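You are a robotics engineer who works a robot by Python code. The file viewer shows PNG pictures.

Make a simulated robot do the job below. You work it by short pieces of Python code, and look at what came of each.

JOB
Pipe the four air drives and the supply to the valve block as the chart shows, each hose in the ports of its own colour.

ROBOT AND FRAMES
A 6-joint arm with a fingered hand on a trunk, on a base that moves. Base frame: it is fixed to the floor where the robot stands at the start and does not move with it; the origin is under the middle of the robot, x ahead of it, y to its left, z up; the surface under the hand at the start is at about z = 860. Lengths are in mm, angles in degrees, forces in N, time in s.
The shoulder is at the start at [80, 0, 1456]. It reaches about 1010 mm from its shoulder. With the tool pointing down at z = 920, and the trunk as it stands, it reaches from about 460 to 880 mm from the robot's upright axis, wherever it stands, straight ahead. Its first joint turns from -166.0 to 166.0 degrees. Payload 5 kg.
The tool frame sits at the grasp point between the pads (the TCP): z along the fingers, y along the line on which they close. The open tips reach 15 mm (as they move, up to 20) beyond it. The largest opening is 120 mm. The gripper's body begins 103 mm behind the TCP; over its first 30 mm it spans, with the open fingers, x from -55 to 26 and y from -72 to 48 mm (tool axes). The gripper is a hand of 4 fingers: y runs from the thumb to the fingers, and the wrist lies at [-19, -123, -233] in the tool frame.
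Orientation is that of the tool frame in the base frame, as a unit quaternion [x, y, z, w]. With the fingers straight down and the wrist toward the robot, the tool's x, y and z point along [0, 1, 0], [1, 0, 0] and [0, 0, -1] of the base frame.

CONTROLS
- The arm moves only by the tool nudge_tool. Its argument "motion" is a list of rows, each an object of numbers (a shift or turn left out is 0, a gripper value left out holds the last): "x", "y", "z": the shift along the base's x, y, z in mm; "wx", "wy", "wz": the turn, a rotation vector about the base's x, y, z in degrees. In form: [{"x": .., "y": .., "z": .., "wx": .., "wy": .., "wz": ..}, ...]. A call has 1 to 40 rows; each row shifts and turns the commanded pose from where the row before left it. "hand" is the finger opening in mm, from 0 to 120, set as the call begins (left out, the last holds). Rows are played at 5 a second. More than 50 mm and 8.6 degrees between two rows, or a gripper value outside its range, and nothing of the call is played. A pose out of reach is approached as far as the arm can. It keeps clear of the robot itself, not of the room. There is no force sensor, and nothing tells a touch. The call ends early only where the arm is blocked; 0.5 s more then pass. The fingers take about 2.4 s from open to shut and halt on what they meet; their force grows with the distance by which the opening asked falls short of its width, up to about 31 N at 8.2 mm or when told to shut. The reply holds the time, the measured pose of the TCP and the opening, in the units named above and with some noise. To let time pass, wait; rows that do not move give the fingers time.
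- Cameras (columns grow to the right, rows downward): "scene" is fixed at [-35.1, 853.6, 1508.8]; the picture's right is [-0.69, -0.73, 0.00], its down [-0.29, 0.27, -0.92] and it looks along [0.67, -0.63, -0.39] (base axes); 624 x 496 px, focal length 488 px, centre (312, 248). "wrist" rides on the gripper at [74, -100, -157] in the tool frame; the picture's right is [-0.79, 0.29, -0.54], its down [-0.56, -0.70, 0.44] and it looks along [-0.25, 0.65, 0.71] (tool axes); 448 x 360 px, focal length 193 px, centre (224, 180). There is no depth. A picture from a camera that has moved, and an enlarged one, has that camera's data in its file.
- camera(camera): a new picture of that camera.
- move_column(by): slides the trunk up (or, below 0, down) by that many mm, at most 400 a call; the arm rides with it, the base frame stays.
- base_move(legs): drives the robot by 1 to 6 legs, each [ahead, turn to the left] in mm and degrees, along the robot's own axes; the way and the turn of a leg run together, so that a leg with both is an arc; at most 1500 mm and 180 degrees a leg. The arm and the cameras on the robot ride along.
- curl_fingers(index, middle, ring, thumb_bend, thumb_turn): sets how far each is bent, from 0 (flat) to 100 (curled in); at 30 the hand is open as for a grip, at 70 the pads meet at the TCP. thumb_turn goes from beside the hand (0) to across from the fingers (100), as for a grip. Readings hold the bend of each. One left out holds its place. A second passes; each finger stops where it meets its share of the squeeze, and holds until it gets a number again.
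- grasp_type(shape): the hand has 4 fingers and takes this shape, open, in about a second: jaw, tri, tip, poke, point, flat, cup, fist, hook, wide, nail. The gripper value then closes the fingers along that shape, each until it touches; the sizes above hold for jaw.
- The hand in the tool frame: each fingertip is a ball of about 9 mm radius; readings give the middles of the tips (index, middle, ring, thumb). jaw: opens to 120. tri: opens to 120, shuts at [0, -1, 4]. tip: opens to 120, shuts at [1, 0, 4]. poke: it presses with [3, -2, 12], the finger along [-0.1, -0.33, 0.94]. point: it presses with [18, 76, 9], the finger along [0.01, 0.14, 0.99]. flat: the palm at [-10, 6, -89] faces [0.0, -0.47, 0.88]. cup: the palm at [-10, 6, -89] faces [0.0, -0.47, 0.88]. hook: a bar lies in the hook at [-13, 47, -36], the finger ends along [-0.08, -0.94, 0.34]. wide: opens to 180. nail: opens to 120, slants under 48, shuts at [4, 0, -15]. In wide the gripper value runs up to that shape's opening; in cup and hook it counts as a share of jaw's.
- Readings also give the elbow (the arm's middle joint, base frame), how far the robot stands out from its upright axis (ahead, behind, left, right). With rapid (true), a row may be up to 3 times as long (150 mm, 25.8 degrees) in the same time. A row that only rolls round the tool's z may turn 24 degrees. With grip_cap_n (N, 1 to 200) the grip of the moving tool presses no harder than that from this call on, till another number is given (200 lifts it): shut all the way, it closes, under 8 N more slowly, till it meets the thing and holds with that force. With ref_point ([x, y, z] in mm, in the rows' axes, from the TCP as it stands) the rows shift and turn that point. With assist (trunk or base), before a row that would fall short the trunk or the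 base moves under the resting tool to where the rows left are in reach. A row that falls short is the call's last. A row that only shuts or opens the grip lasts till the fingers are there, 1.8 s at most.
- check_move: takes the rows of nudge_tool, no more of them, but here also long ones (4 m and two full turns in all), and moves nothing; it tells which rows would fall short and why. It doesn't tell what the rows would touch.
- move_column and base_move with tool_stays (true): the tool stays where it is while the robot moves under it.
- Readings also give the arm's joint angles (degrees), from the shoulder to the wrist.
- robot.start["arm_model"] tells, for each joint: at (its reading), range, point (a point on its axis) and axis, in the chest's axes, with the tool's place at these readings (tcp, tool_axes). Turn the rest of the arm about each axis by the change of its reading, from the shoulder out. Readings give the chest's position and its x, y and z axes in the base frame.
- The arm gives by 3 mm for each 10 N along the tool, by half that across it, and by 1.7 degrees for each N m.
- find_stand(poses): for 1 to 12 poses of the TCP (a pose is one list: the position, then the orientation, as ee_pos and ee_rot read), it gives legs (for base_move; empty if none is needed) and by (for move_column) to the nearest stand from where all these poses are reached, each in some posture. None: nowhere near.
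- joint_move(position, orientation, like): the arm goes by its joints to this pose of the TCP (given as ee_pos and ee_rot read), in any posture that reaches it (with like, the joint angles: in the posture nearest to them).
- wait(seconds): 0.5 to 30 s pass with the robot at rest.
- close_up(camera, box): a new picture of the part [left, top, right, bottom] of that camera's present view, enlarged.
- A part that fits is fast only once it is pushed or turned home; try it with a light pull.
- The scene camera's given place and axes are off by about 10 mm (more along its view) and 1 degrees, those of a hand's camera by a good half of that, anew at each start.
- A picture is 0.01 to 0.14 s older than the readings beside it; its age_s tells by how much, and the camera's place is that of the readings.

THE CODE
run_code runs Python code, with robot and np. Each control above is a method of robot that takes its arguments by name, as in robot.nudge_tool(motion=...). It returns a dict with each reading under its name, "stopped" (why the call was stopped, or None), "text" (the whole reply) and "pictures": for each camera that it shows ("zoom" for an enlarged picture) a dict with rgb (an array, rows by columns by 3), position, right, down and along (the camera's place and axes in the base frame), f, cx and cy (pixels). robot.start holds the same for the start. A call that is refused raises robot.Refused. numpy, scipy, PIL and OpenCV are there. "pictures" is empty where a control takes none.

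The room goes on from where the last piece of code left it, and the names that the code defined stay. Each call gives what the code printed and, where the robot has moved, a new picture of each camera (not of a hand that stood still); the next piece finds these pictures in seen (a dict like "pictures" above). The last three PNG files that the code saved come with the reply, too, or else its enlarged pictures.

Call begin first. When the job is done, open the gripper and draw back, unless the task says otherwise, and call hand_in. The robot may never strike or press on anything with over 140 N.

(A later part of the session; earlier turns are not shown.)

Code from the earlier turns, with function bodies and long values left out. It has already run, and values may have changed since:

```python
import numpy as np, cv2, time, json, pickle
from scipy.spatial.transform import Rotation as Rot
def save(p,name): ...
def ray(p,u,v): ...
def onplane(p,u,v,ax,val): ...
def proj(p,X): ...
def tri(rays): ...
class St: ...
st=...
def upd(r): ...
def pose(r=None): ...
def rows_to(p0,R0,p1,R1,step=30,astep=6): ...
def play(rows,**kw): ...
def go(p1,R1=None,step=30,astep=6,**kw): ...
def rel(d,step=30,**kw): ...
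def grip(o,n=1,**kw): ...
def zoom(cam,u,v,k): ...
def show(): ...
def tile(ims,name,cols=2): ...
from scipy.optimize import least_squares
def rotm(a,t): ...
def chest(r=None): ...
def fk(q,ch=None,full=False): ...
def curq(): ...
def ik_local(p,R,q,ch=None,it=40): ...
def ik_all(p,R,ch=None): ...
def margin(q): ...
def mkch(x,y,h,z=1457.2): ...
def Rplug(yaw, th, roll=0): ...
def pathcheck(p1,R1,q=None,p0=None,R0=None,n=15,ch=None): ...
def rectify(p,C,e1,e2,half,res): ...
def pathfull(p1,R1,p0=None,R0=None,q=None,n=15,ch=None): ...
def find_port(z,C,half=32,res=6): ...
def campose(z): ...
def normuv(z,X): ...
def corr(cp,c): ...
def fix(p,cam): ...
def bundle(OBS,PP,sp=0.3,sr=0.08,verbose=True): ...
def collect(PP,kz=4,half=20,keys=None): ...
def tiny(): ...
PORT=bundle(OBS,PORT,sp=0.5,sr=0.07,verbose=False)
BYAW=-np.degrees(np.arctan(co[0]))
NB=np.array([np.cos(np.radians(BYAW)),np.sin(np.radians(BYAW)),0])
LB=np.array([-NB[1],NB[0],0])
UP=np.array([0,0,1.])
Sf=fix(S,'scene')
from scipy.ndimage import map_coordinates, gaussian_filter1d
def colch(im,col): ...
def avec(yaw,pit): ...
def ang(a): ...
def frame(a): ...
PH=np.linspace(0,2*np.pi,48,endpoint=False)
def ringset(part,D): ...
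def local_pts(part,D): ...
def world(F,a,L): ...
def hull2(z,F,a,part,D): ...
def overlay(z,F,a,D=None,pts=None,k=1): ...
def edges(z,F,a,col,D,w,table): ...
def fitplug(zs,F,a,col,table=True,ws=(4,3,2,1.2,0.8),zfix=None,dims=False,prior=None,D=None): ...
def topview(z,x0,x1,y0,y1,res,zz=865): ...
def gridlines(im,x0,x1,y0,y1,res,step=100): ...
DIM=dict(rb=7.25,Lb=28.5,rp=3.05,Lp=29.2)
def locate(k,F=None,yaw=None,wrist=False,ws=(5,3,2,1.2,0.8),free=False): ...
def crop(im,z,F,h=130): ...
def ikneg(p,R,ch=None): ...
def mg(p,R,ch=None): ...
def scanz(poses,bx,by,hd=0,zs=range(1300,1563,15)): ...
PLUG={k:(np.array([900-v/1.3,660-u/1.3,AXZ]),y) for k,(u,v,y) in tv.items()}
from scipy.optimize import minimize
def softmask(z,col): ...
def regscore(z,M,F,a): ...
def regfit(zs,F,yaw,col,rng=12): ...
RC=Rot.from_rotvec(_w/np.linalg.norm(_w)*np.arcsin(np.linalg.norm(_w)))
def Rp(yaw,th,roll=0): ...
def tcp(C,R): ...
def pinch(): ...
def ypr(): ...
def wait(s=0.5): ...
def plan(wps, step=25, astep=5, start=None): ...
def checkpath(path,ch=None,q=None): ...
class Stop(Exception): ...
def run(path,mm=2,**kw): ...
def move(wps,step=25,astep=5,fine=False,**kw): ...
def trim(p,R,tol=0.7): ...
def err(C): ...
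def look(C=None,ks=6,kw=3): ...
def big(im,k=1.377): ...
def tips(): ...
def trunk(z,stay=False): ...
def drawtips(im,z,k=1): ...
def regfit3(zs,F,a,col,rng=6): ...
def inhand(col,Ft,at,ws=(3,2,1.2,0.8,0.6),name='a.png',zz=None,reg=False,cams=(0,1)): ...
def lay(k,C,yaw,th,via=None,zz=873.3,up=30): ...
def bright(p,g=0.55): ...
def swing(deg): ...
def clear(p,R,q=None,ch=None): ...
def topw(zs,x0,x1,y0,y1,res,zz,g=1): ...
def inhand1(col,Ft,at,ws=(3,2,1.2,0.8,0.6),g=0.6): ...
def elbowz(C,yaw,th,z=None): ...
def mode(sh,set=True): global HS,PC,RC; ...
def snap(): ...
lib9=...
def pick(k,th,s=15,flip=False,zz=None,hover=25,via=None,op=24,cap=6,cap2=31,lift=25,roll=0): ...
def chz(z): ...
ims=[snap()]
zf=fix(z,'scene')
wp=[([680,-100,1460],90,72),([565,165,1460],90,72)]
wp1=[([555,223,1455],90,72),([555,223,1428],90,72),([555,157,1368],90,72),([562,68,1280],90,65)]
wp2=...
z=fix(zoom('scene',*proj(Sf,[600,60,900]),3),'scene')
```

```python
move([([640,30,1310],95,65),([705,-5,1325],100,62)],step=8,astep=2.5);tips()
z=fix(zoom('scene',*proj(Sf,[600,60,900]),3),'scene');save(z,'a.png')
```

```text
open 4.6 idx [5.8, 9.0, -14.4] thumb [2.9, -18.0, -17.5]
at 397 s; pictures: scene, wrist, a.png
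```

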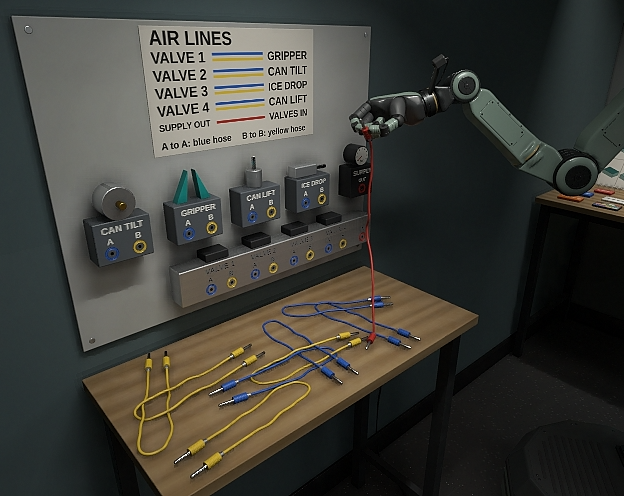

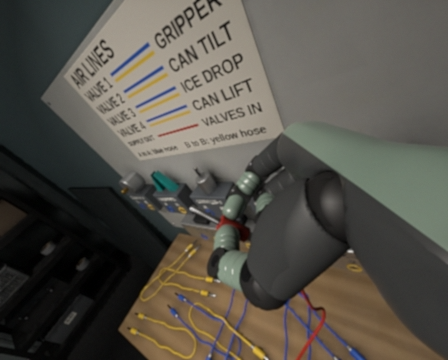

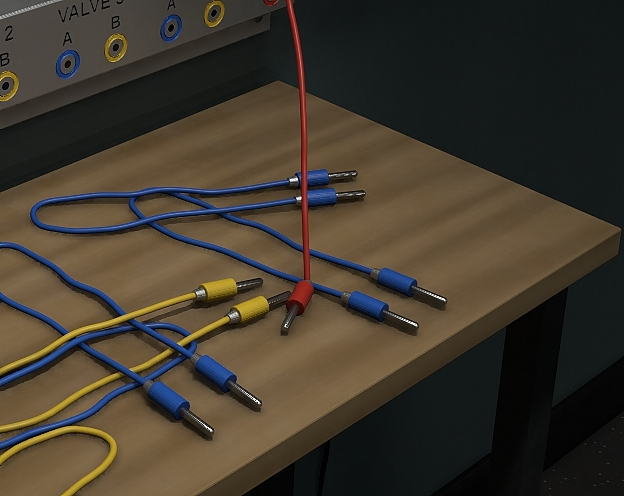

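```python
ims=[]
for w in [([722,-25,1200],110,52),([720,-45,1090],122,42),([690,-75,1010],135,35)]:
    move([w],step=10,astep=2.5);tips()
    ims.append(zoom('scene',*proj(Sf,[640,20,930]),2.6))
ims.append(big(robot.camera(camera='wrist')['pictures']['wrist']))
tile(ims,'a.png')
```

```text
open 4.6 idx [5.8, 9.0, -14.4] thumb [3.8, -17.8, -17.7]
open 4.6 idx [5.8, 9.0, -14.4] thumb [3.8, -17.8, -17.7]
open 4.6 idx [5.8, 9.0, -14.4] thumb [3.8, -17.8, -17.7]
at 407 s; pictures: scene, wrist, a.png
```

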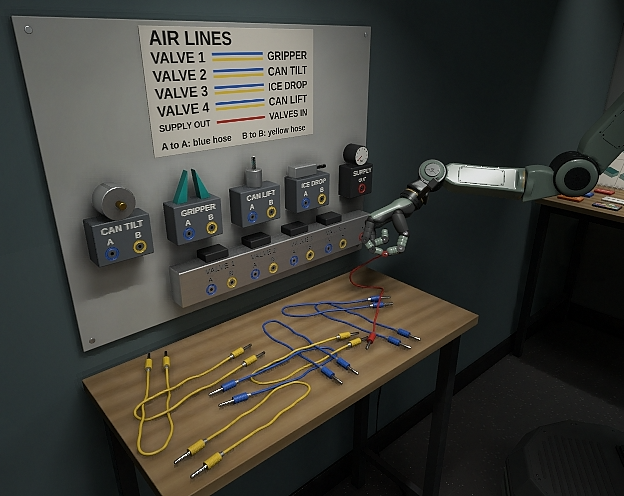

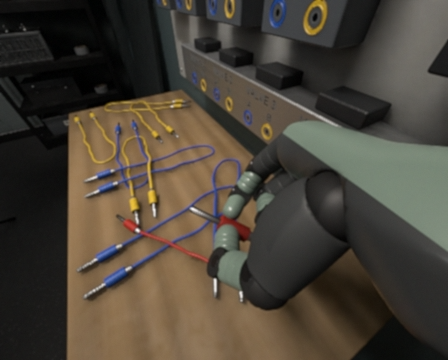

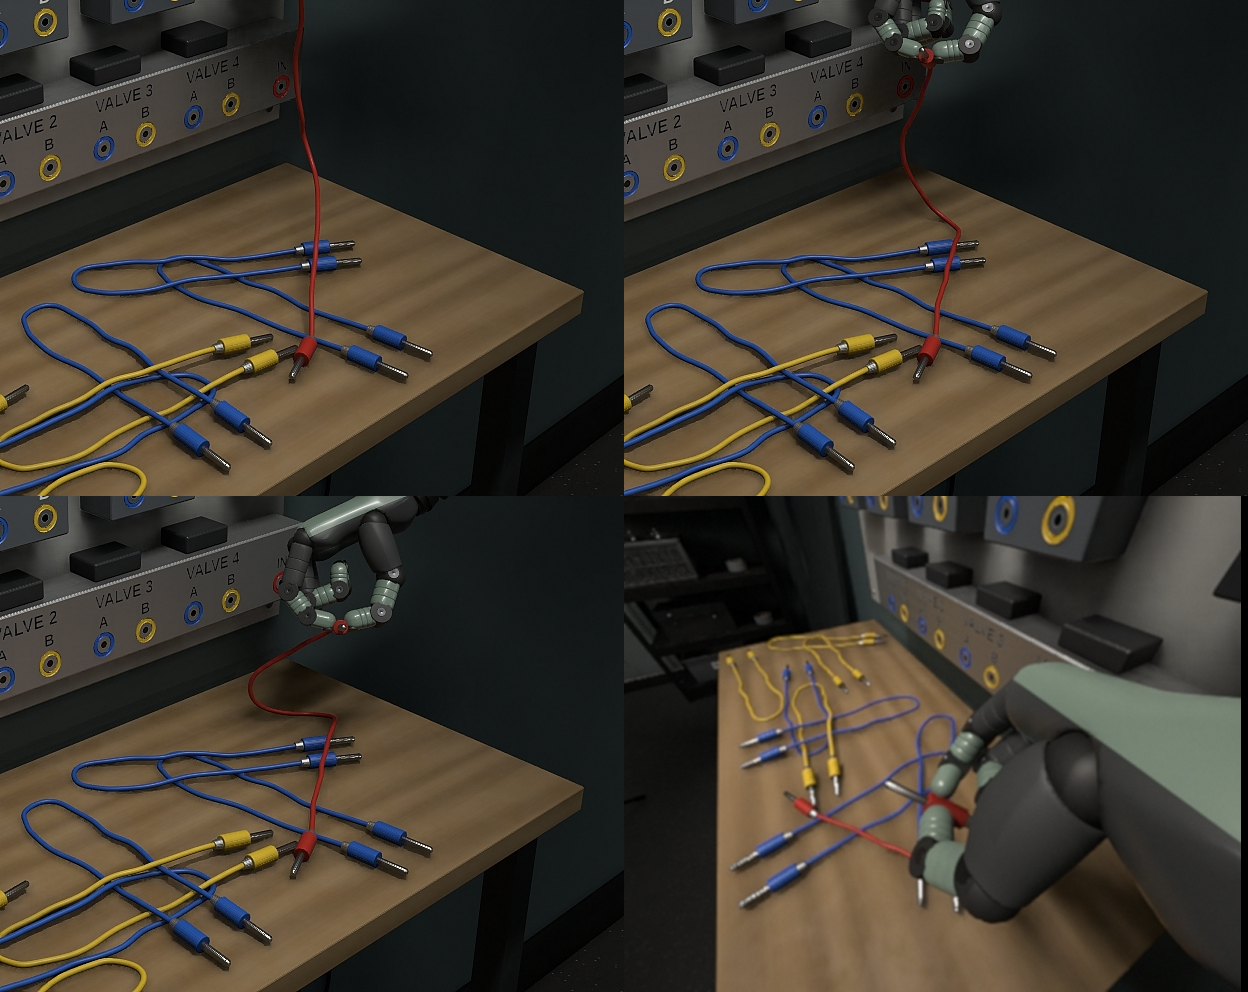

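```python
ims=[]
for w in [([635,-90,945],150,28),([580,-95,890],165,20)]:
    move([w],step=8,astep=2.5);tips()
    ims.append(zoom('scene',*proj(Sf,[660,-20,880]),3))
def tview(x0=470,x1=900,y0=-230,y1=650,res=1.3,nx=3):
    zs=[Sf];ys=np.linspace(y0,y1,2*nx+1)[1::2]
    for yy in ys: zs.append(fix(zoom('scene',*proj(Sf,[(x0+x1)/2,yy,865]),2.4),'scene'))
    return topw(zs,x0,x1,y0,y1,res,865,0.8)
tile(ims,'a.png');save(tview(y1=250,nx=2),'b.png')
```

```text
open 4.6 idx [5.8, 9.0, -14.4] thumb [3.8, -17.8, -17.7]
open 4.7 idx [5.8, 9.0, -14.4] thumb [3.8, -17.8, -17.7]
at 413 s; pictures: scene, wrist, a.png, b.png
```

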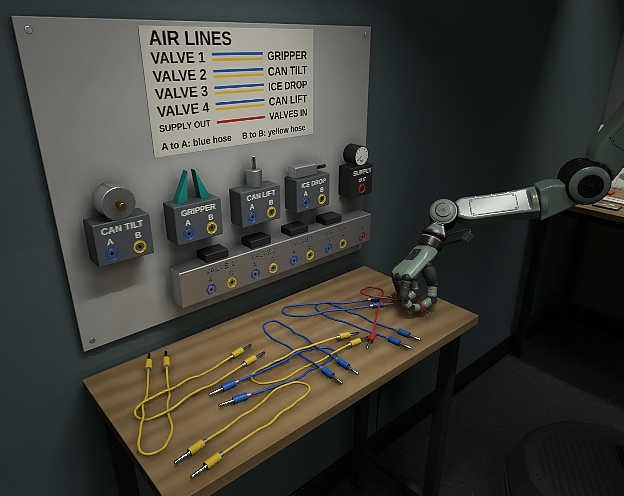

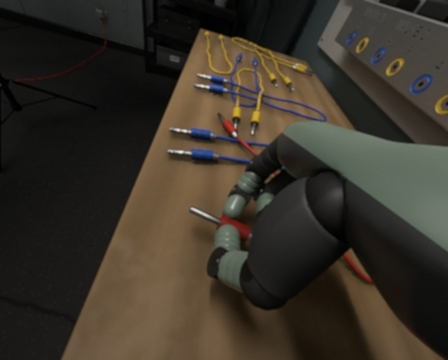

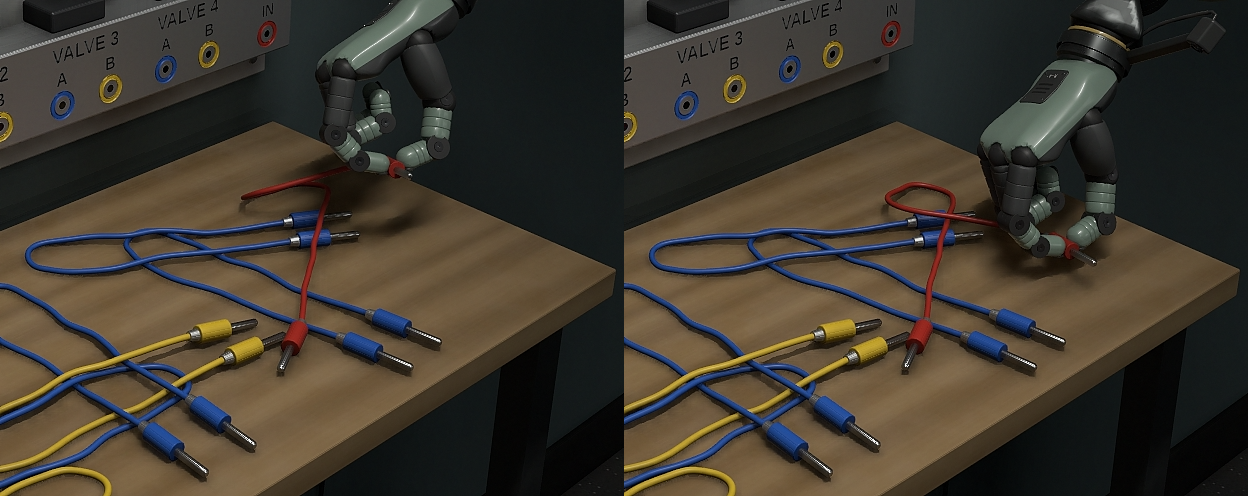

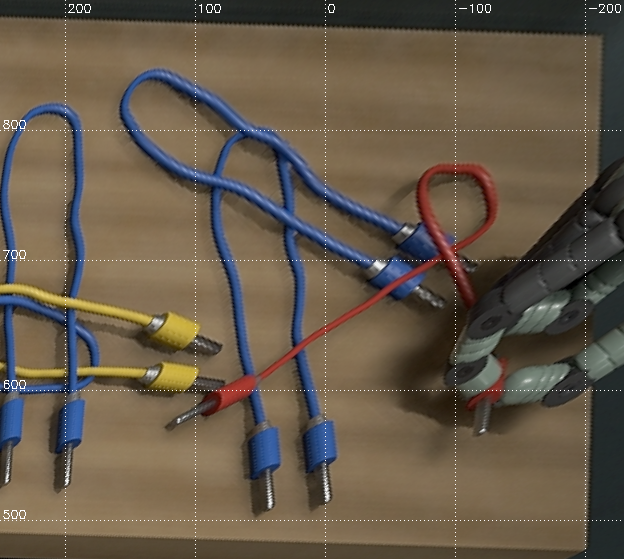

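```python
AXZ=867.4
move([([577,-97,878],172,24)],step=5)
rel([0,0,870.5-pinch()[2]],step=3);wait();print(pinch())
grip(26,3);rel([0,0,15],step=5);wait()
C=pinch();PLUG['R1a']=(np.array([C[0],C[1],AXZ])+8*avec(172,0),172)
move([(C+[35,10,35],172,28)])
F,a,ims=locate('R1a',wrist=True,free=True);tile(ims,'a.png')
```

```text
[575.8 -97.  874.1]
R1a [ 562.  -103.9  868.3] [-147.7   -2.6] {'n': [32, 46], 'N': [34, 50], 'med': [0.19, 0.16], 'reg': 0.5}
at 425 s; pictures: scene, wrist, a.png
```

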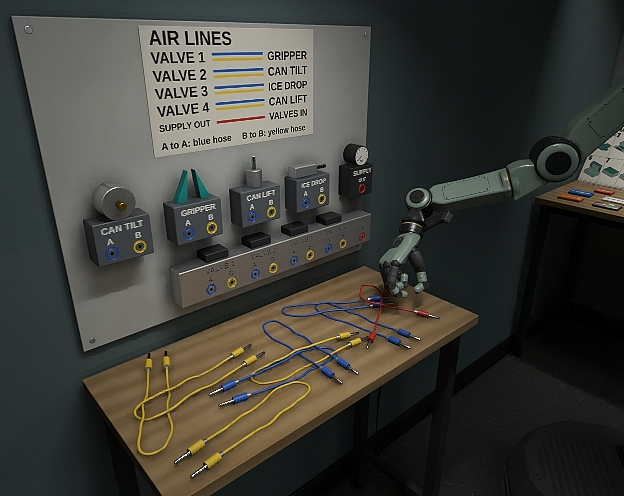

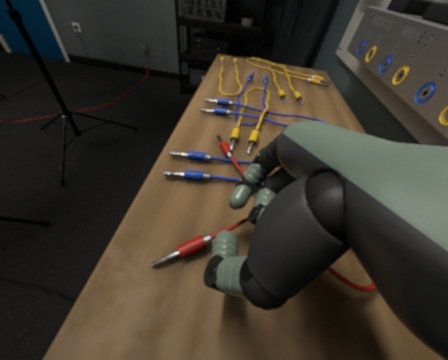

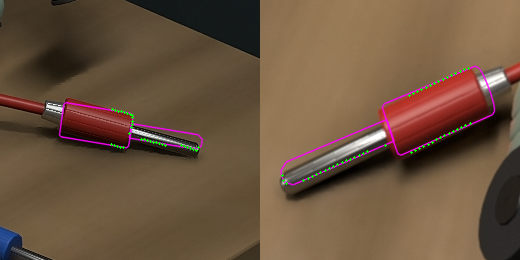

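```python
lib9+=r'''
def locate3(k,F=None,a=None,ws=(1.5,1,0.7),kw=3.5):
    F0,y0=PLUG[k];F=np.array(F0 if F is None else F,float);a=avec(y0,0) if a is None else a
    zs=look(F,6,kw)
    F,a=regfit3(zs,F,a,k[0]);F,a,info,pts=fitplug(zs,F,a,k[0],table=False,ws=ws)
    PLUG[k]=(F,ang(a)[0]);print(k,F,np.round(ang(a),1),'centre',F-14.25*a,info)
    return F,a,[crop(overlay(z,F,a,None,p),z,F) for z,p in zip(zs,pts)]
'''
exec(lib9.split("def mode")[0]+"def mode"+lib9.split("def mode")[1]);open('lib9.py','w').write(lib9);PC=np.array([4.0,-3.0,-15.7])
lib9=lib9.replace("PC=np.array([4.0,-0.6,-15.7])","PC=np.array([4.0,-3.0,-15.7])");exec(lib9);open('lib9.py','w').write(lib9)
F,a,ims=locate3('R1a',a=avec(-148,-10));tile(ims,'a.png')
y=PLUG['R1a'][1];C=F-18*a
for th in (15,20,25,30): print(th,[int(mg(tcp(C+[0,0,h],Rp(y,th)),Rp(y,th),chz(z))) for z in (1400,1450,1500,1550) for h in (0,40)])
print(clear(tcp(C,Rp(y,25)),Rp(y,25)))
```

```text
R1a [ 562.7 -103.9  867.5] [-147.7   -9.6] centre [574.6 -96.4 869.9] {'n': [94, 64], 'N': [101, 72], 'med': [0.11, 0.16]}
15 [18, 13, 25, 19, -99, 27, -99, -99]
20 [17, 12, 26, 19, -99, -99, -99, -99]
25 [18, 12, -99, 20, -99, -99, -99, -99]
30 [-99, 13, -99, -99, -99, -99, -99, -99]
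(0.010335769428252206, 35.82755513086488)
at 425 s; pictures: a.png
```

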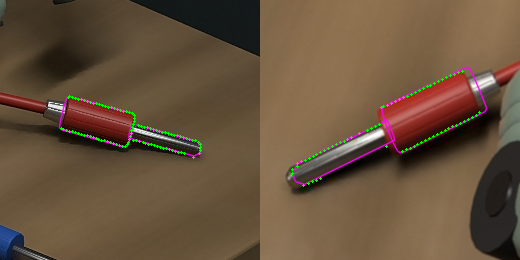

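```python
libA=r'''
def ypr():
    R=pose()[1]
    e=getattr(st,'e',None)
    if e is not None:
        s=least_squares(lambda x:np.r_[np.degrees((Rp(*x)*R.inv()).as_rotvec()),0.02*(x-e)],e)
        if np.linalg.norm(s.fun[:3])<8 and abs(s.x[2]-e[2])<15: return s.x
    M=(R*RC.inv()).as_matrix();y=M[:,1];yaw=np.degrees(np.arctan2(y[0],-y[1]));roll=np.degrees(np.arcsin(-y[2]))
    M2=(Rot.from_euler('z',yaw,degrees=True)*Rot.from_euler('x',roll,degrees=True)).inv().as_matrix()@M
    return np.array([yaw,np.degrees(np.arctan2(M2[0,2],M2[0,0])),roll])
def move(wps,step=25,astep=5,fine=False,**kw):
    path=plan(wps,step,astep);w=wps[-1]
    run(path,**kw);st.e=np.array([w[1],w[2],w[3] if len(w)>3 else 0.],float);wait()
    if fine: trim(*path[-1])
def thside(at): return np.degrees(np.arctan2(at[2],at[0])),np.degrees(np.arcsin(at[1]))
def register(z,P,half=14):
    Q,sc,im=find_port(z,P,half=half+8)
    ok=Q is not None and sc[0]>0.25 and sc[1]>0.08 and 3<sc[2]<4.9 and np.linalg.norm(Q-P)<half
    if not ok: return z,None
    Q=Q.copy();d=Q-z['position'];d/=np.linalg.norm(d);e=P-Q;e-=d*(e@d)
    z=dict(z);z['position']=z['position']+e;return z,e
SOFF={}
def measure(port,col,H,name='a.png',reg=True,ws=(1.5,1,0.7),kw=3.2,quiet=False):
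    P=PORT[port];p,R=pose();F=p+H['d']+R.apply(H['F']);a=R.apply(H['a'])
    C=(F+P)/2;Wf=fix(robot.camera(camera='wrist')['pictures']['wrist'],'wrist')
    zs=fix(zoom('scene',*proj(Sf,C),8),'scene');zw=fix(zoom('wrist',*proj(Wf,F+a*16-H['d']),kw),'wrist')
    zw['position']=zw['position']+H['d']
    if port not in SOFF:
        _,es=register(zs,P,5)
        if es is not None: SOFF[port]=es
    zs['position']=zs['position']+SOFF.get(port,np.zeros(3))
    ew=None
    if (P-F)@NB>DIM['Lp']+2.5:
        zw,ew=register(zw,P,7)
        if ew is not None: H['d']=H['d']+ew;F=F+ew
    if reg: F,a=regfit3([zs,zw],F,a,col)
    F,a,info,pts=fitplug([zs,zw],F,a,col,table=False,ws=ws)
    H['F']=R.inv().apply(F-p-H['d']);H['a']=R.inv().apply(a);H['Fw']=F;H['aw']=a;H['info']=info
    T=F+a*DIM['Lp']-P;s=(PC-H['F'])@H['a'];H['T']=np.array([T@NB,T@LB,T[2]]);H['ew']=ew
    if not quiet: print(port,'tip(n,l,z)',H['T'],'dir',np.round(np.array(ang(a))-[BYAW,0],1),'th/side',np.round(thside(H['a']),1),'s %.1f'%s,'off',H['F']+s*H['a']-PC,'d',H['d'],'hole',port in SOFF,ew is not None,info['n'],info['N'])
    ims=[]
    for z,q in zip((zs,zw),pts):
        im=overlay(dict(z,rgb=bright(z,0.75)),F,a,None,q)
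        uv=proj(z,P+4*(np.cos(PH)[:,None]*LB+np.sin(PH)[:,None]*UP));cv2.polylines(im,[np.round((uv-0.5)*16).astype(np.int32)],True,(0,255,255),1,cv2.LINE_AA,4);ims.append(im)
    ims[0]=crop(ims[0],zs,C,180);st.ims=ims;st.zs=(zs,zw)
    if name: tile(ims,name)
    return H
def align(port,H,stand,rot=True,step=8,maxrot=25):
    # put the pin's tip `stand` mm before the face, on the port's axis
    p,R=pose();a=R.apply(H['a']);w=np.cross(a,NB);an=np.arcsin(np.linalg.norm(w))
    if np.degrees(an)>maxrot: raise Stop('big turn %.1f'%np.degrees(an))
    Rd=Rot.from_rotvec(w/np.linalg.norm(w)*an) if rot and an>np.radians(0.7) else Rot.identity()
    Tt=H['F']+H['a']*DIM['Lp'];T0_=p+R.apply(Tt);T1=PORT[port]-NB*stand-H['d']
    n=int(max(1,np.ceil(np.linalg.norm(T1-T0_)/step),np.ceil(np.degrees(Rd.magnitude())/2.5)));path=[]
    for s in np.linspace(0,1,n+1)[1:]:
        Rs=Rot.from_rotvec(Rd.as_rotvec()*s)*R;path.append((T0_+(T1-T0_)*s-Rs.apply(Tt),Rs))
    run(path);wait()
'''
exec(libA);open('libA.py','w').write(libA)
trunk(1405,True)
Ft,at=pick('R1a',23,s=16,zz=870.5,hover=22,lift=25)
Ft,at=inhand('R',Ft,at,reg=True,ws=(1.5,1,0.7))
```

```text
pick err [0.5 0.2 1.5] open 8.1 idx [5.0, 10.6, -14.5] thumb [2.9, -16.5, -17.7]
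open 5.0 idx [5.0, 10.6, -13.5] thumb [4.9, -17.7, -16.2]
F [ 561.6 -107.8  892.3] dir [-152.2   -3.1] | tool F [18.8 -6.1 -4.1] th 26.3 side 1.5 grip s -18.3 off [-1.6 -3.6  3.5] {'n': [24, 74], 'N': [27, 78], 'med': [0.24, 0.08]}
at 441 s; pictures: scene, wrist, a.png
```

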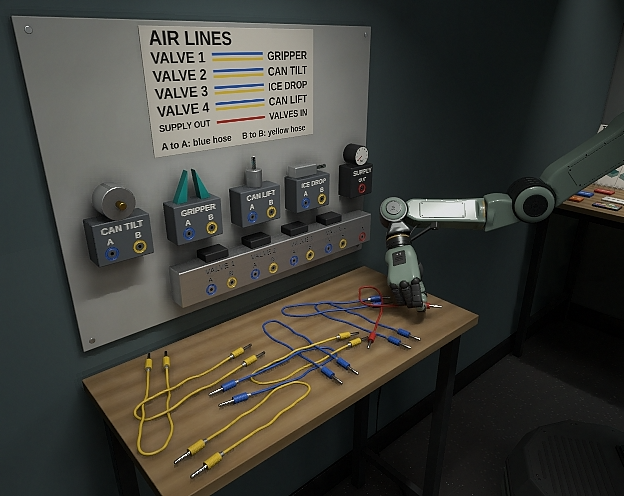

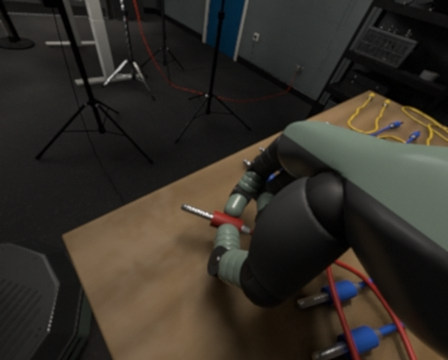

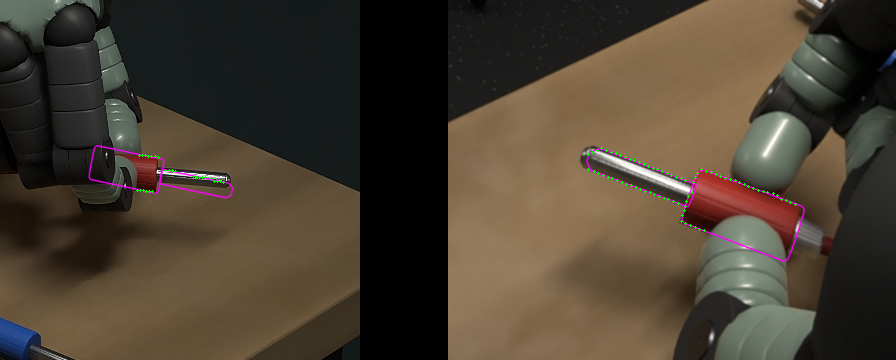

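```python
libA+=r'''
def fitmulti(zs,F,a,col,dths=(-16,-8,0,8),ws=(2,1.2,0.7),reg=True):
    R=pose()[1];ax=R.apply([0,1,0]);best=None;C=F-a*16
    for d in dths:
        a1=Rot.from_rotvec(-ax*np.radians(d)).apply(a);F1=C+a1*16
        if reg: F1,a1=regshift(zs,F1,a1,col)
        o=fitplug(zs,F1,a1,col,table=False,ws=ws);sc=sum(o[2]['n'])
        if best is None or sc>best[0]: best=(sc,o)
    return best[1]
def regshift(zs,F,a,col):
    Ms=[]
    for z in zs:
        if 'M' not in z:
            M=softmask(z,col);im=z['rgb'].astype(float);fing=(im[...,1]>im[...,0]*1.03)&(im[...,1]>im[...,2]*1.02)|((im.max(2)-im.min(2)<8)&(im.max(2)<70))
            M[fing&(M<0)]=-0.15;z['M']=M
        Ms.append(z['M'])
    f=lambda x:-sum(regscore(z,M,F+x,a) for z,M in zip(zs,Ms))/len(zs)+5e-4*x@x
    x=minimize(f,np.zeros(3),method='Nelder-Mead',options=dict(initial_simplex=np.vstack([np.zeros(3),np.eye(3)*3]),xatol=0.15,fatol=1e-3)).x
    return F+x,a
def inhand(col,Ft,at,name='a.png',dths=(-16,-8,0,8),zz=None):
    p,R=pose();F=p+R.apply(Ft);a=R.apply(at)
    zs=zz or look(F+a*8,7,3.5)
    F,a,info,pts=fitmulti(zs,F,a,col,dths)
    Ft=R.inv().apply(F-p);at=R.inv().apply(a);g=(PC-Ft)@at
    print('F',F,'dir',np.round(ang(a),1),'th/side',np.round(thside(at),1),'grip s %.1f off'%g,Ft+g*at-PC,info['n'],info['N'])
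    ims=[crop(overlay(zs[0],F,a,None,pts[0]),zs[0],F+a*8,180),overlay(zs[1],F,a,None,pts[1])]
    if name: tile(ims,name)
    st.zs=zs;st.ims=ims
    return Ft,at
'''
libA=libA.replace("""    if reg: F,a=regfit3([zs,zw],F,a,col)
    F,a,info,pts=fitplug([zs,zw],F,a,col,table=False,ws=ws)""","""    F,a,info,pts=fitmulti([zs,zw],F,a,col,dths)""").replace("def measure(port,col,H,name='a.png',reg=True,ws=(1.5,1,0.7),kw=3.2,quiet=False):","def measure(port,col,H,name='a.png',dths=(-16,-8,0,8),kw=3.2,quiet=False):")
exec(libA);open('libA.py','w').write(libA)
t0=time.time();Ft,at=inhand('R',Ft,at);print(time.time()-t0)
```

```text
F [ 560.8 -108.6  892.9] dir [-148.7    2.9] th/side [20.2 -1.9] grip s -19.1 off [-1.9 -2.8  4.9] [56, 86] [56, 92]
2.3845725059509277
at 441 s; pictures: a.png
```

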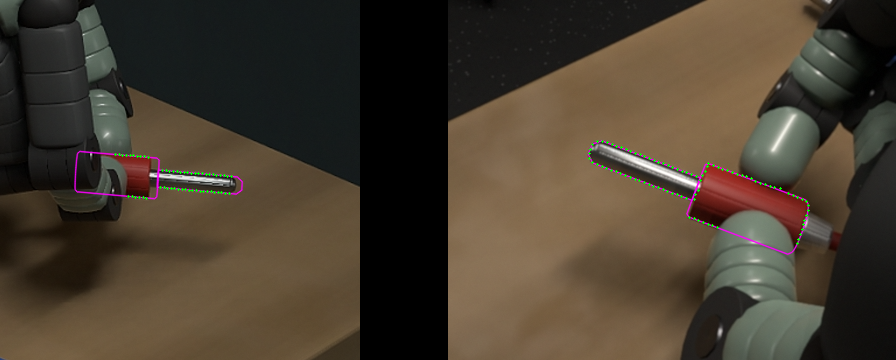

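```python
P=PORT['IN'];Cpre=P-NB*(19+29+30)
wp=[([600,-70,915],180,25),([630,-30,960],130,30),([660,-10,1010],80,30,10),([700,-50,1020],35,25,50),([735,-120,1000],5,20,80),(Cpre,BYAW,20,90)]
for z in (1405,1450,1500,1550): print(z,checkpath(plan(wp,10,3),chz(z),ikneg(*pose(),chz(z)) if ikneg(*pose(),chz(z)) is not None else None))
tiny()
```

```text
1405 {'m': 12.2, 'j': 3.9, 'cz': 28, 'cx': 32, 'q': array([ -13.5,   35.7,   85.5,    0.9, -102.8,  114. ])}
1450 {'m': 18.3, 'j': 4.3, 'cz': 28, 'cx': 32, 'q': array([-13.5,  33.2,  81.9,   0.9, -96.7, 113.9])}
1500 {'m': -99, 'j': 99, 'cz': 0, 'cx': 0, 'at': array([574.3, -92. , 882.9])}
1550 {'m': -99, 'j': 99, 'cz': 0, 'cx': 0, 'at': array([574.3, -92. , 882.9])}
at 441 s; pictures: t.png
```

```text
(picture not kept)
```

```python
ims=[];sn=[]
for w in (wp[:2],wp[2:4],wp[4:]):
    move(w,step=10,astep=3);tips();sn.append(snap());ims.append(cv2.resize(zoom('scene',*proj(Sf,[680,-40,930]),2.6)['rgb'],(448,356),interpolation=cv2.INTER_AREA))
tile(sn+ims,'b.png',3)
H=dict(F=Ft,a=at,d=np.zeros(3));H=measure('IN','R',H)
```

```text
open 5.1 idx [6.4, 9.7, -15.4] thumb [4.9, -17.7, -16.2]
open 5.1 idx [6.8, 9.1, -13.9] thumb [2.6, -16.6, -16.3]
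open 5.1 idx [5.4, 9.3, -14.9] thumb [2.6, -16.6, -16.3]
IN tip(n,l,z) [-31.    3.5   1. ] dir [-2.3 -1.3] th/side [17.8 -1.3] s -18.9 off [-1.6 -0.7  4.8] d [0.3 0.2 0.5] hole True True [66, 65] [67, 68]
at 461 s; pictures: scene, wrist, b.png, a.png
```

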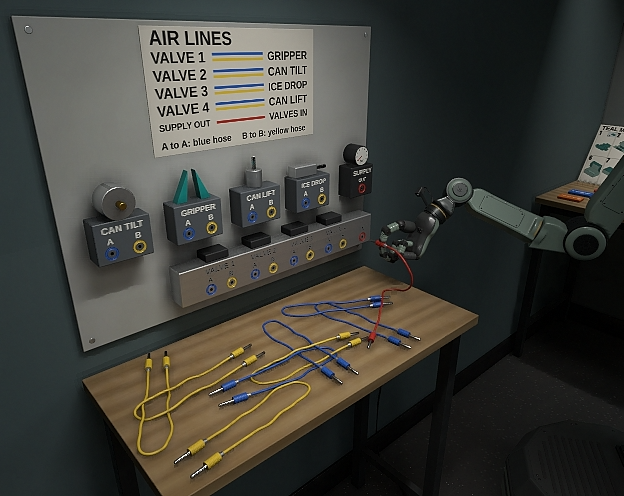

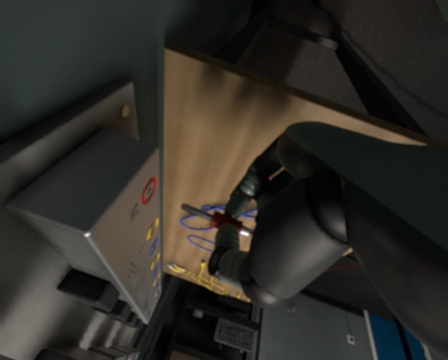

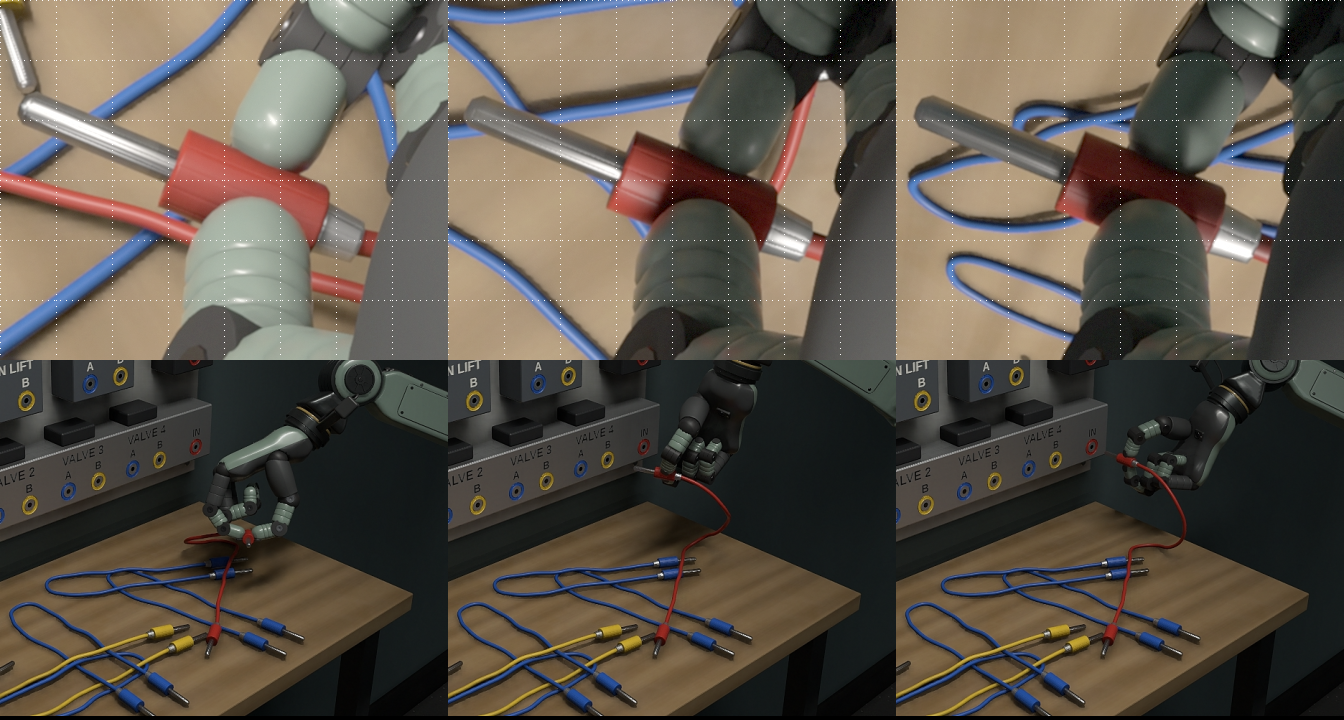

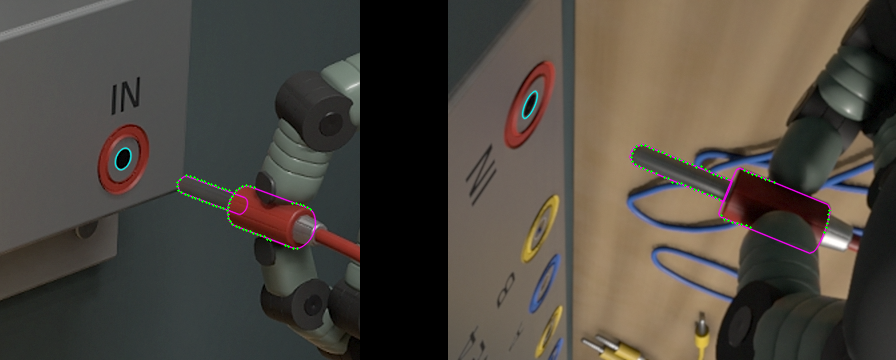

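```python
libA=libA.replace("    if (P-F)@NB>DIM['Lp']+2.5:","    if (P-F)@NB>DIM['Lp']+2.5 and (P-zw['position'])@NB>0.22*np.linalg.norm(P-zw['position']):")
exec(libA);open('libA.py','w').write(libA)
align('IN',H,14);H=measure('IN','R',H,dths=(0,))
align('IN',H,3);H=measure('IN','R',H,dths=(0,))
```

```text
IN tip(n,l,z) [-13.2   0.2   0.1] dir [-0.1 -0.4] th/side [17.9 -1.2] s -17.3 off [-1.7 -1.2  5.2] d [0.3 0.2 0.5] hole True False [63, 56] [65, 61]
IN tip(n,l,z) [-3.  -1.6 -0.2] dir [-0.3  1. ] th/side [17.7 -2.5] s -18.4 off [-0.9  0.1  2.8] d [0.3 0.2 0.5] hole True False [59, 58] [59, 59]
at 464 s; pictures: scene, wrist, a.png
```

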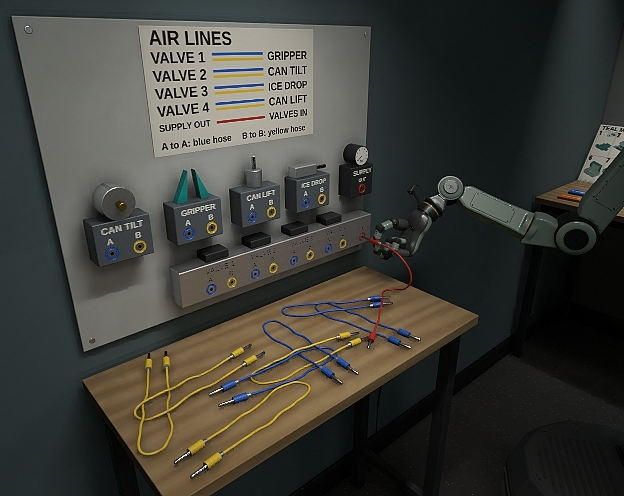

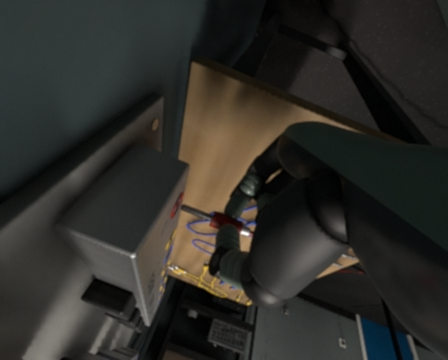

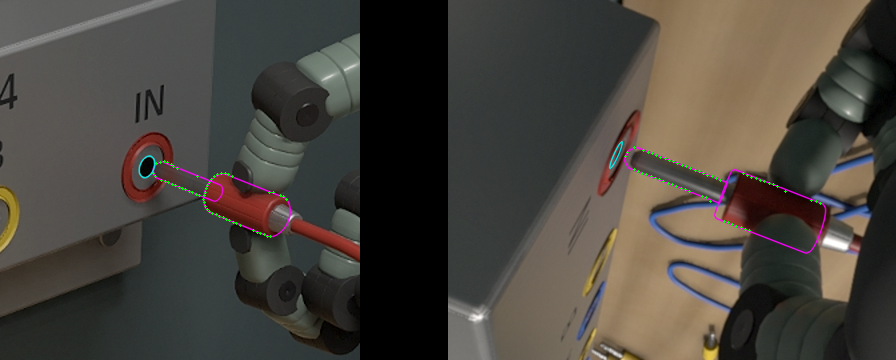

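```python
libA+=r'''
def ringreg(z,P,col,rng=5):
    c=cv2.GaussianBlur(colch(z['rgb'],col),(0,0),1.0);t={'Y':0.62,'B':0.18,'R':0.45}[col];M=np.clip((c-t)/0.15,-1,1)
    v=P-z['position'];v/=np.linalg.norm(v);e1=np.cross(NB,v);e1/=np.linalg.norm(e1);e2=np.cross(v,e1);f2=np.cross(e1,NB)
    def circ(r,ph,h=1.0): return P-NB*h+r*(np.cos(ph)[:,None]*e1+np.sin(ph)[:,None]*f2)
    ph=np.linspace(0,2*np.pi,72,endpoint=False);ph2=ph[np.abs(np.cos(ph))>0.8]
    ins=np.vstack([circ(r,ph) for r in (10,11,12,12.8)]);out=np.vstack([circ(r,ph2) for r in (14.0,14.6,15.3,16)]+[circ(r,ph2[np.abs(np.cos(ph2))>0.95]) for r in (5.5,6.5)])
    def val(X): return map_coordinates(M,(proj(z,X)-0.5).T[::-1],order=1,cval=0).mean()
    f=lambda x:-(val(ins+x[0]*e1+x[1]*e2)-val(out+x[0]*e1+x[1]*e2))
    g=np.arange(-rng,rng+0.1,1.0);x=min([np.array([i,j]) for i in g for j in g],key=f)
    x=minimize(f,x,method='Nelder-Mead',options=dict(initial_simplex=np.vstack([x,x+np.eye(2)*0.7]),xatol=0.03)).x
    if -f(x)<1.0: return z,None
    e=-x[0]*e1-np.clip(x[1],-1.5,1.5)*e2*0.5
    z=dict(z);z['position']=z['position']+e;return z,e
'''
libA=libA.replace("    F,a,info,pts=fitmulti([zs,zw],F,a,col,dths)","""    if ew is None and (P-F)@NB>12 and (P-zw['position'])@NB>0.05*np.linalg.norm(P-zw['position']):
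        zw,ew=ringreg(zw,P,col)
        if ew is not None: H['d']=H['d']+ew;F=F+ew
    F,a,info,pts=fitmulti([zs,zw],F,a,col,dths)""")
exec(libA);open('libA.py','w').write(libA)
H=measure('IN','R',H,dths=(0,))
align('IN',H,1.5,rot=False);H=measure('IN','R',H,dths=(0,))
```

```text
IN tip(n,l,z) [-4.1 -0.5  0.4] dir [-0.3  1. ] th/side [17.7 -2.5] s -17.4 off [-1.1  0.4  3.4] d [0.2 0.7 1.4] hole True True [56, 58] [58, 69]
IN tip(n,l,z) [-0.9  0.7 -0.2] dir [-0.2  0.9] th/side [17.9 -2.5] s -19.6 off [-1.2 -0.   3.8] d [-0.6  0.5  0.8] hole True True [59, 71] [61, 75]
at 465 s; pictures: scene, wrist, a.png
```

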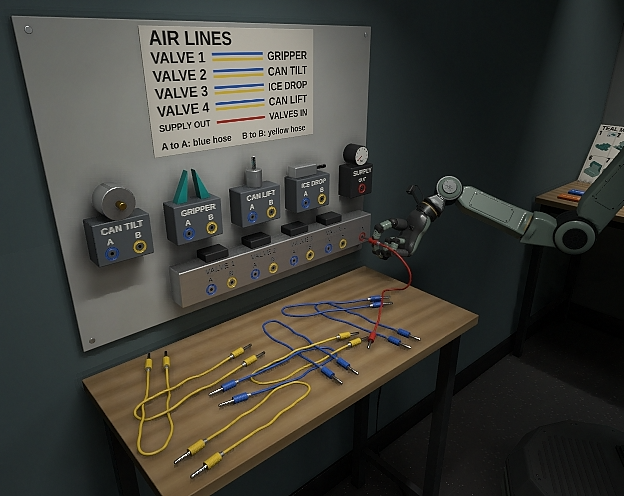

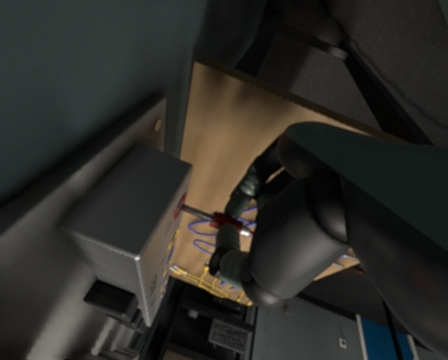

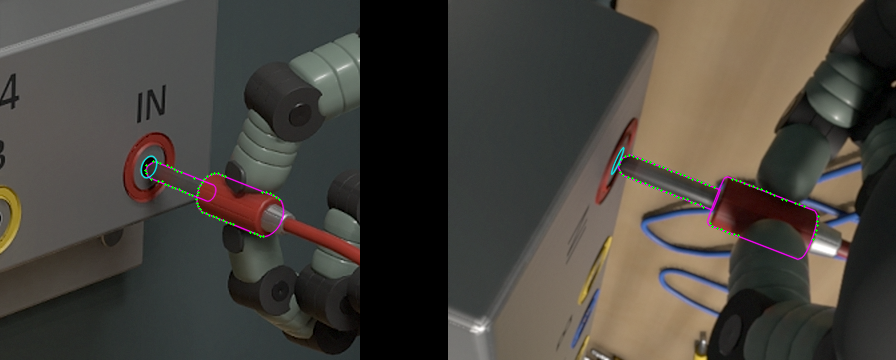

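```python
libA+=r'''
def seat(port,col,g0=5,wrist=True,name='a.png',k=12):
    # gap between the barrel's front and the face, from the scene camera
    P=PORT[port];zs=fix(zoom('scene',*proj(Sf,P-NB*(g0+12)),k),'scene');zs['position']=zs['position']+SOFF.get(port,np.zeros(3))
    M=softmask(zs,col);gs=np.arange(-2,g0+16,0.5);g=gs[np.argmax([regscore(zs,M,P-NB*g,NB) for g in gs])]
    D=dict(DIM);D['Lp']=max(g,2.)
    def prior(F,a):
        e=F-P;return np.repeat([e@LB*0.3,e[2]*0.3,a@LB*5,a[2]*5],5)
    F,a,info,pts=fitplug([zs],P-NB*g,NB,col,table=False,ws=(2,1.2,0.7),prior=prior,D=D);e=F-P
    im=overlay(dict(zs,rgb=bright(zs,0.7)),F,a,D,pts[0]);ims=[im[68:428,72:552]]
    if wrist:
        Wf=fix(robot.camera(camera='wrist')['pictures']['wrist'],'wrist');ims.append(bright(zoom('wrist',*proj(Wf,P-NB*12),4),0.7))
    if name: tile(ims,name)
    st.ims=ims
    print(port,'gap %.1f (region %.1f) lat %.1f %.1f dir'%(-e@NB,g,e@LB,e[2]),np.round(np.array(ang(a))-[BYAW,0],1),info['n'],'pinch n %.1f'%((pinch()-P)@NB),'op',st.r['opening'])
    return -e@NB
'''
exec(libA);open('libA.py','w').write(libA)
print((pinch()-PORT['IN'])@NB)
rel(NB*12,step=2);wait();seat('IN','R',18)
```

```text
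-49.13284882768691
IN gap 18.6 (region 19.5) lat 0.0 -0.1 dir [3.3 1.4] [43] pinch n -35.3 op 5.4
at 467 s; pictures: scene, wrist, a.png
```

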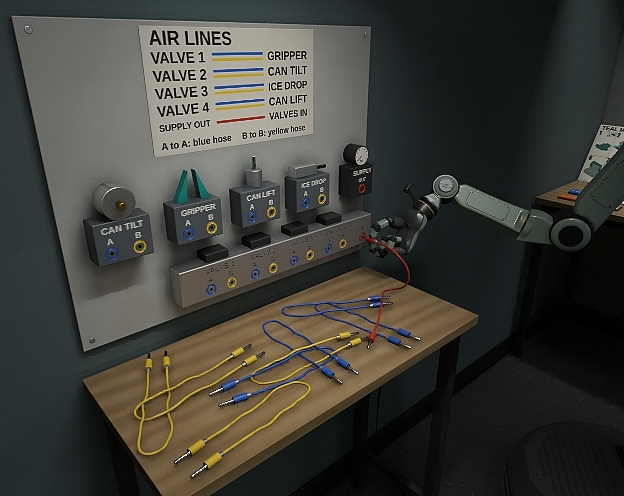

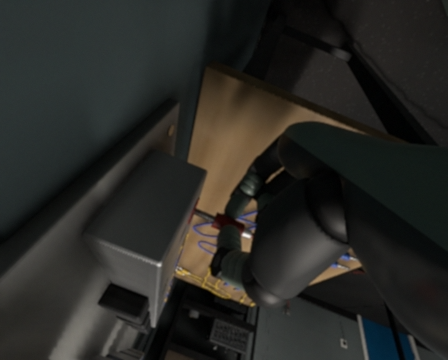

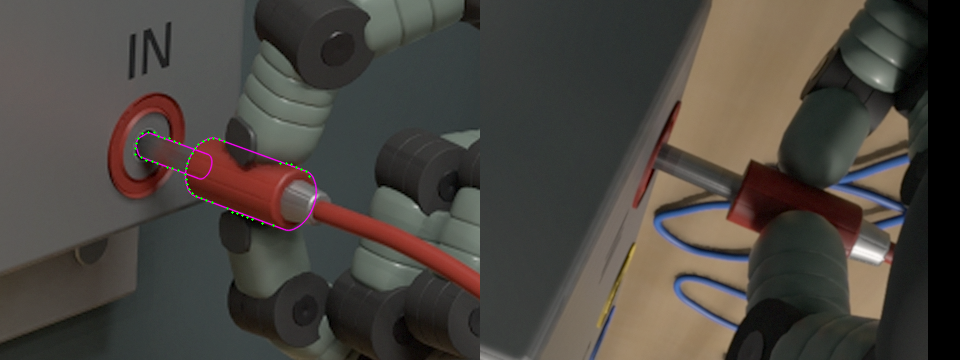

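```python
rel(NB*14,step=2);wait();g=seat('IN','R',5);i1=st.ims
rel(NB*(g+2),step=1.5);wait();g=seat('IN','R',1);tile(i1+st.ims,'a.png')
```

```text
IN gap 10.5 (region 11.0) lat 0.2 -0.4 dir [1.  1.2] [33] pinch n -26.0 op 5.4
IN gap -0.9 (region -1.0) lat 0.0 -0.0 dir [-0.4  0.5] [29] pinch n -15.6 op 5.7
at 472 s; pictures: scene, wrist, a.png
```

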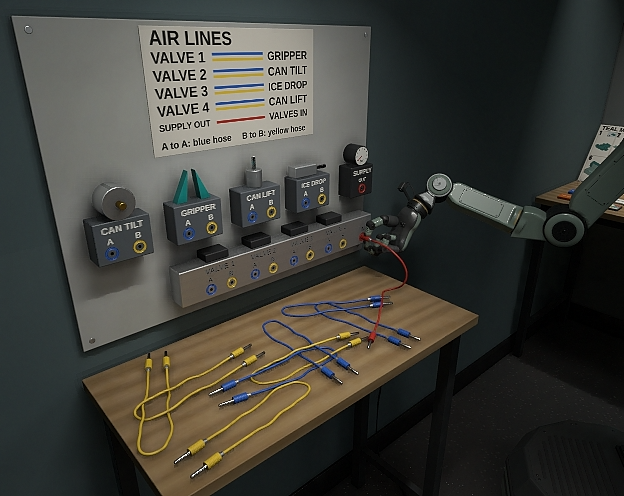

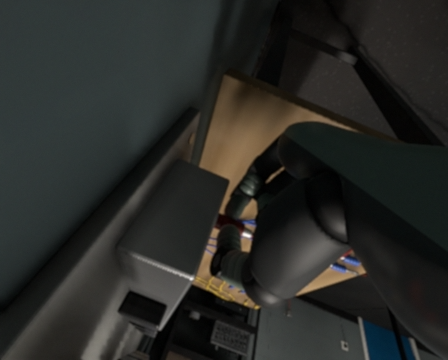

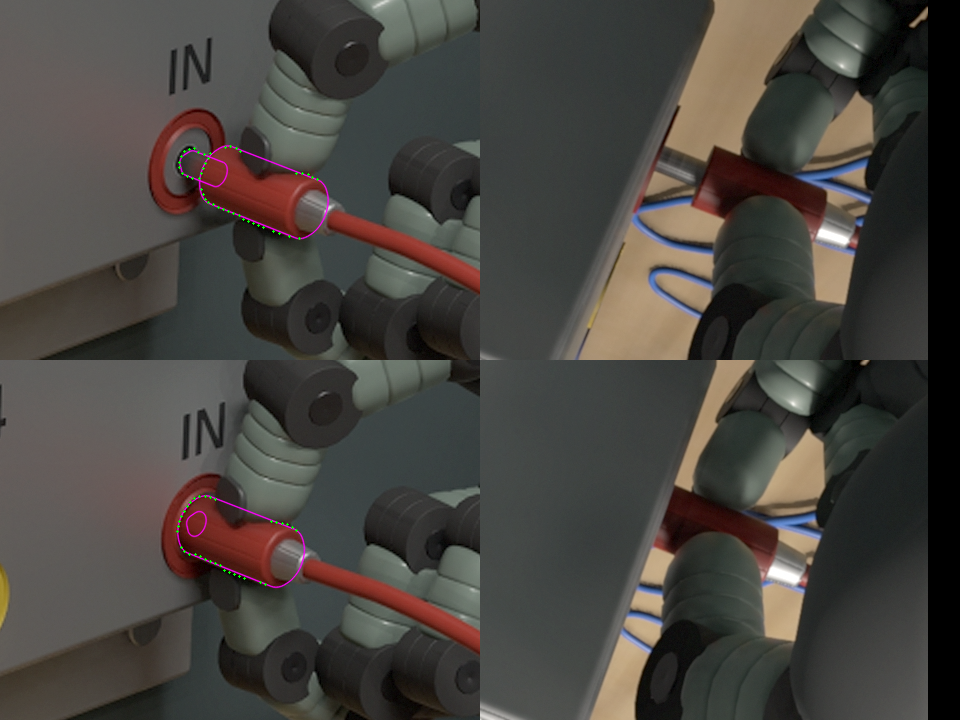

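```python
rel(NB*1.5,step=1.5);wait();seat('IN','R',1,name=None)
rel(-NB*5.5,step=2);wait();seat('IN','R',1,name=None)
rel(-NB*2,step=1);wait();seat('IN','R',1)
```

```text
IN gap -1.0 (region -1.0) lat 0.1 -0.1 dir [-0.3  0.6] [33] pinch n -15.5 op 5.7
IN gap -0.9 (region -1.0) lat -0.0 0.0 dir [-0.4  0.5] [35] pinch n -15.7 op 5.7
IN gap -0.8 (region -0.5) lat -0.1 0.2 dir [ 0.4 -0.7] [29] pinch n -15.3 op 5.6
at 475 s; pictures: scene, wrist, a.png
```

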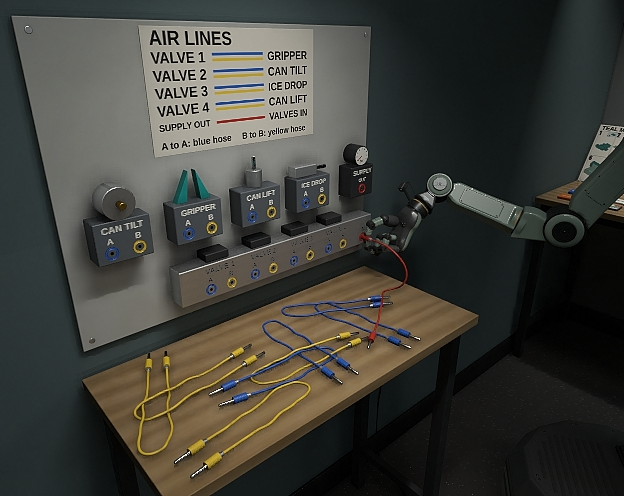

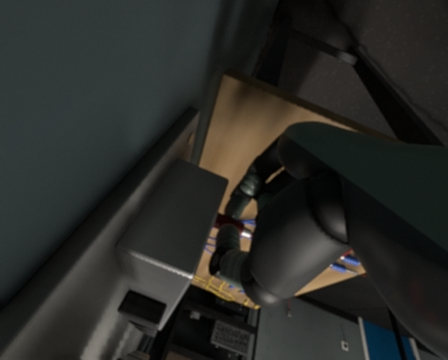

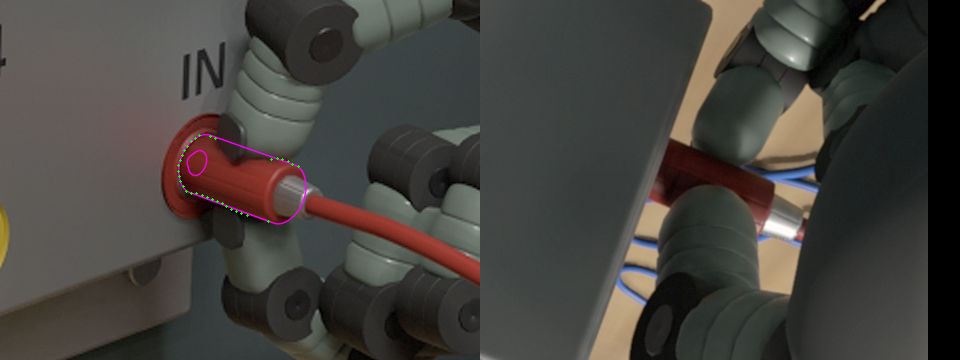

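```python
rel(-NB*2,step=1);wait();g=seat('IN','R',1,name=None)
rel(NB*(3.5 if g<0 else g+8),step=1.5);wait();seat('IN','R',1,name=None)
grip(30,3);seat('IN','R',1,name=None)
rel(-NB*4-LB*25,step=5);rel(-NB*30-LB*30+[0,0,20],step=10);wait();seat('IN','R',1)
```

```text
IN gap -0.7 (region -0.5) lat -0.1 0.2 dir [ 0.3 -0.7] [30] pinch n -16.3 op 5.3
IN gap -0.9 (region -1.0) lat -0.0 0.1 dir [ 0.1 -0.3] [32] pinch n -16.2 op 5.3
IN gap -0.9 (region -1.0) lat 0.1 -0.2 dir [-0.4  0.5] [31] pinch n -14.5 op 30.7
IN gap -0.9 (region -1.5) lat 0.0 -0.1 dir [-0.5  0.6] [43] pinch n -49.2 op 30.7
at 483 s; pictures: scene, wrist, a.png
```

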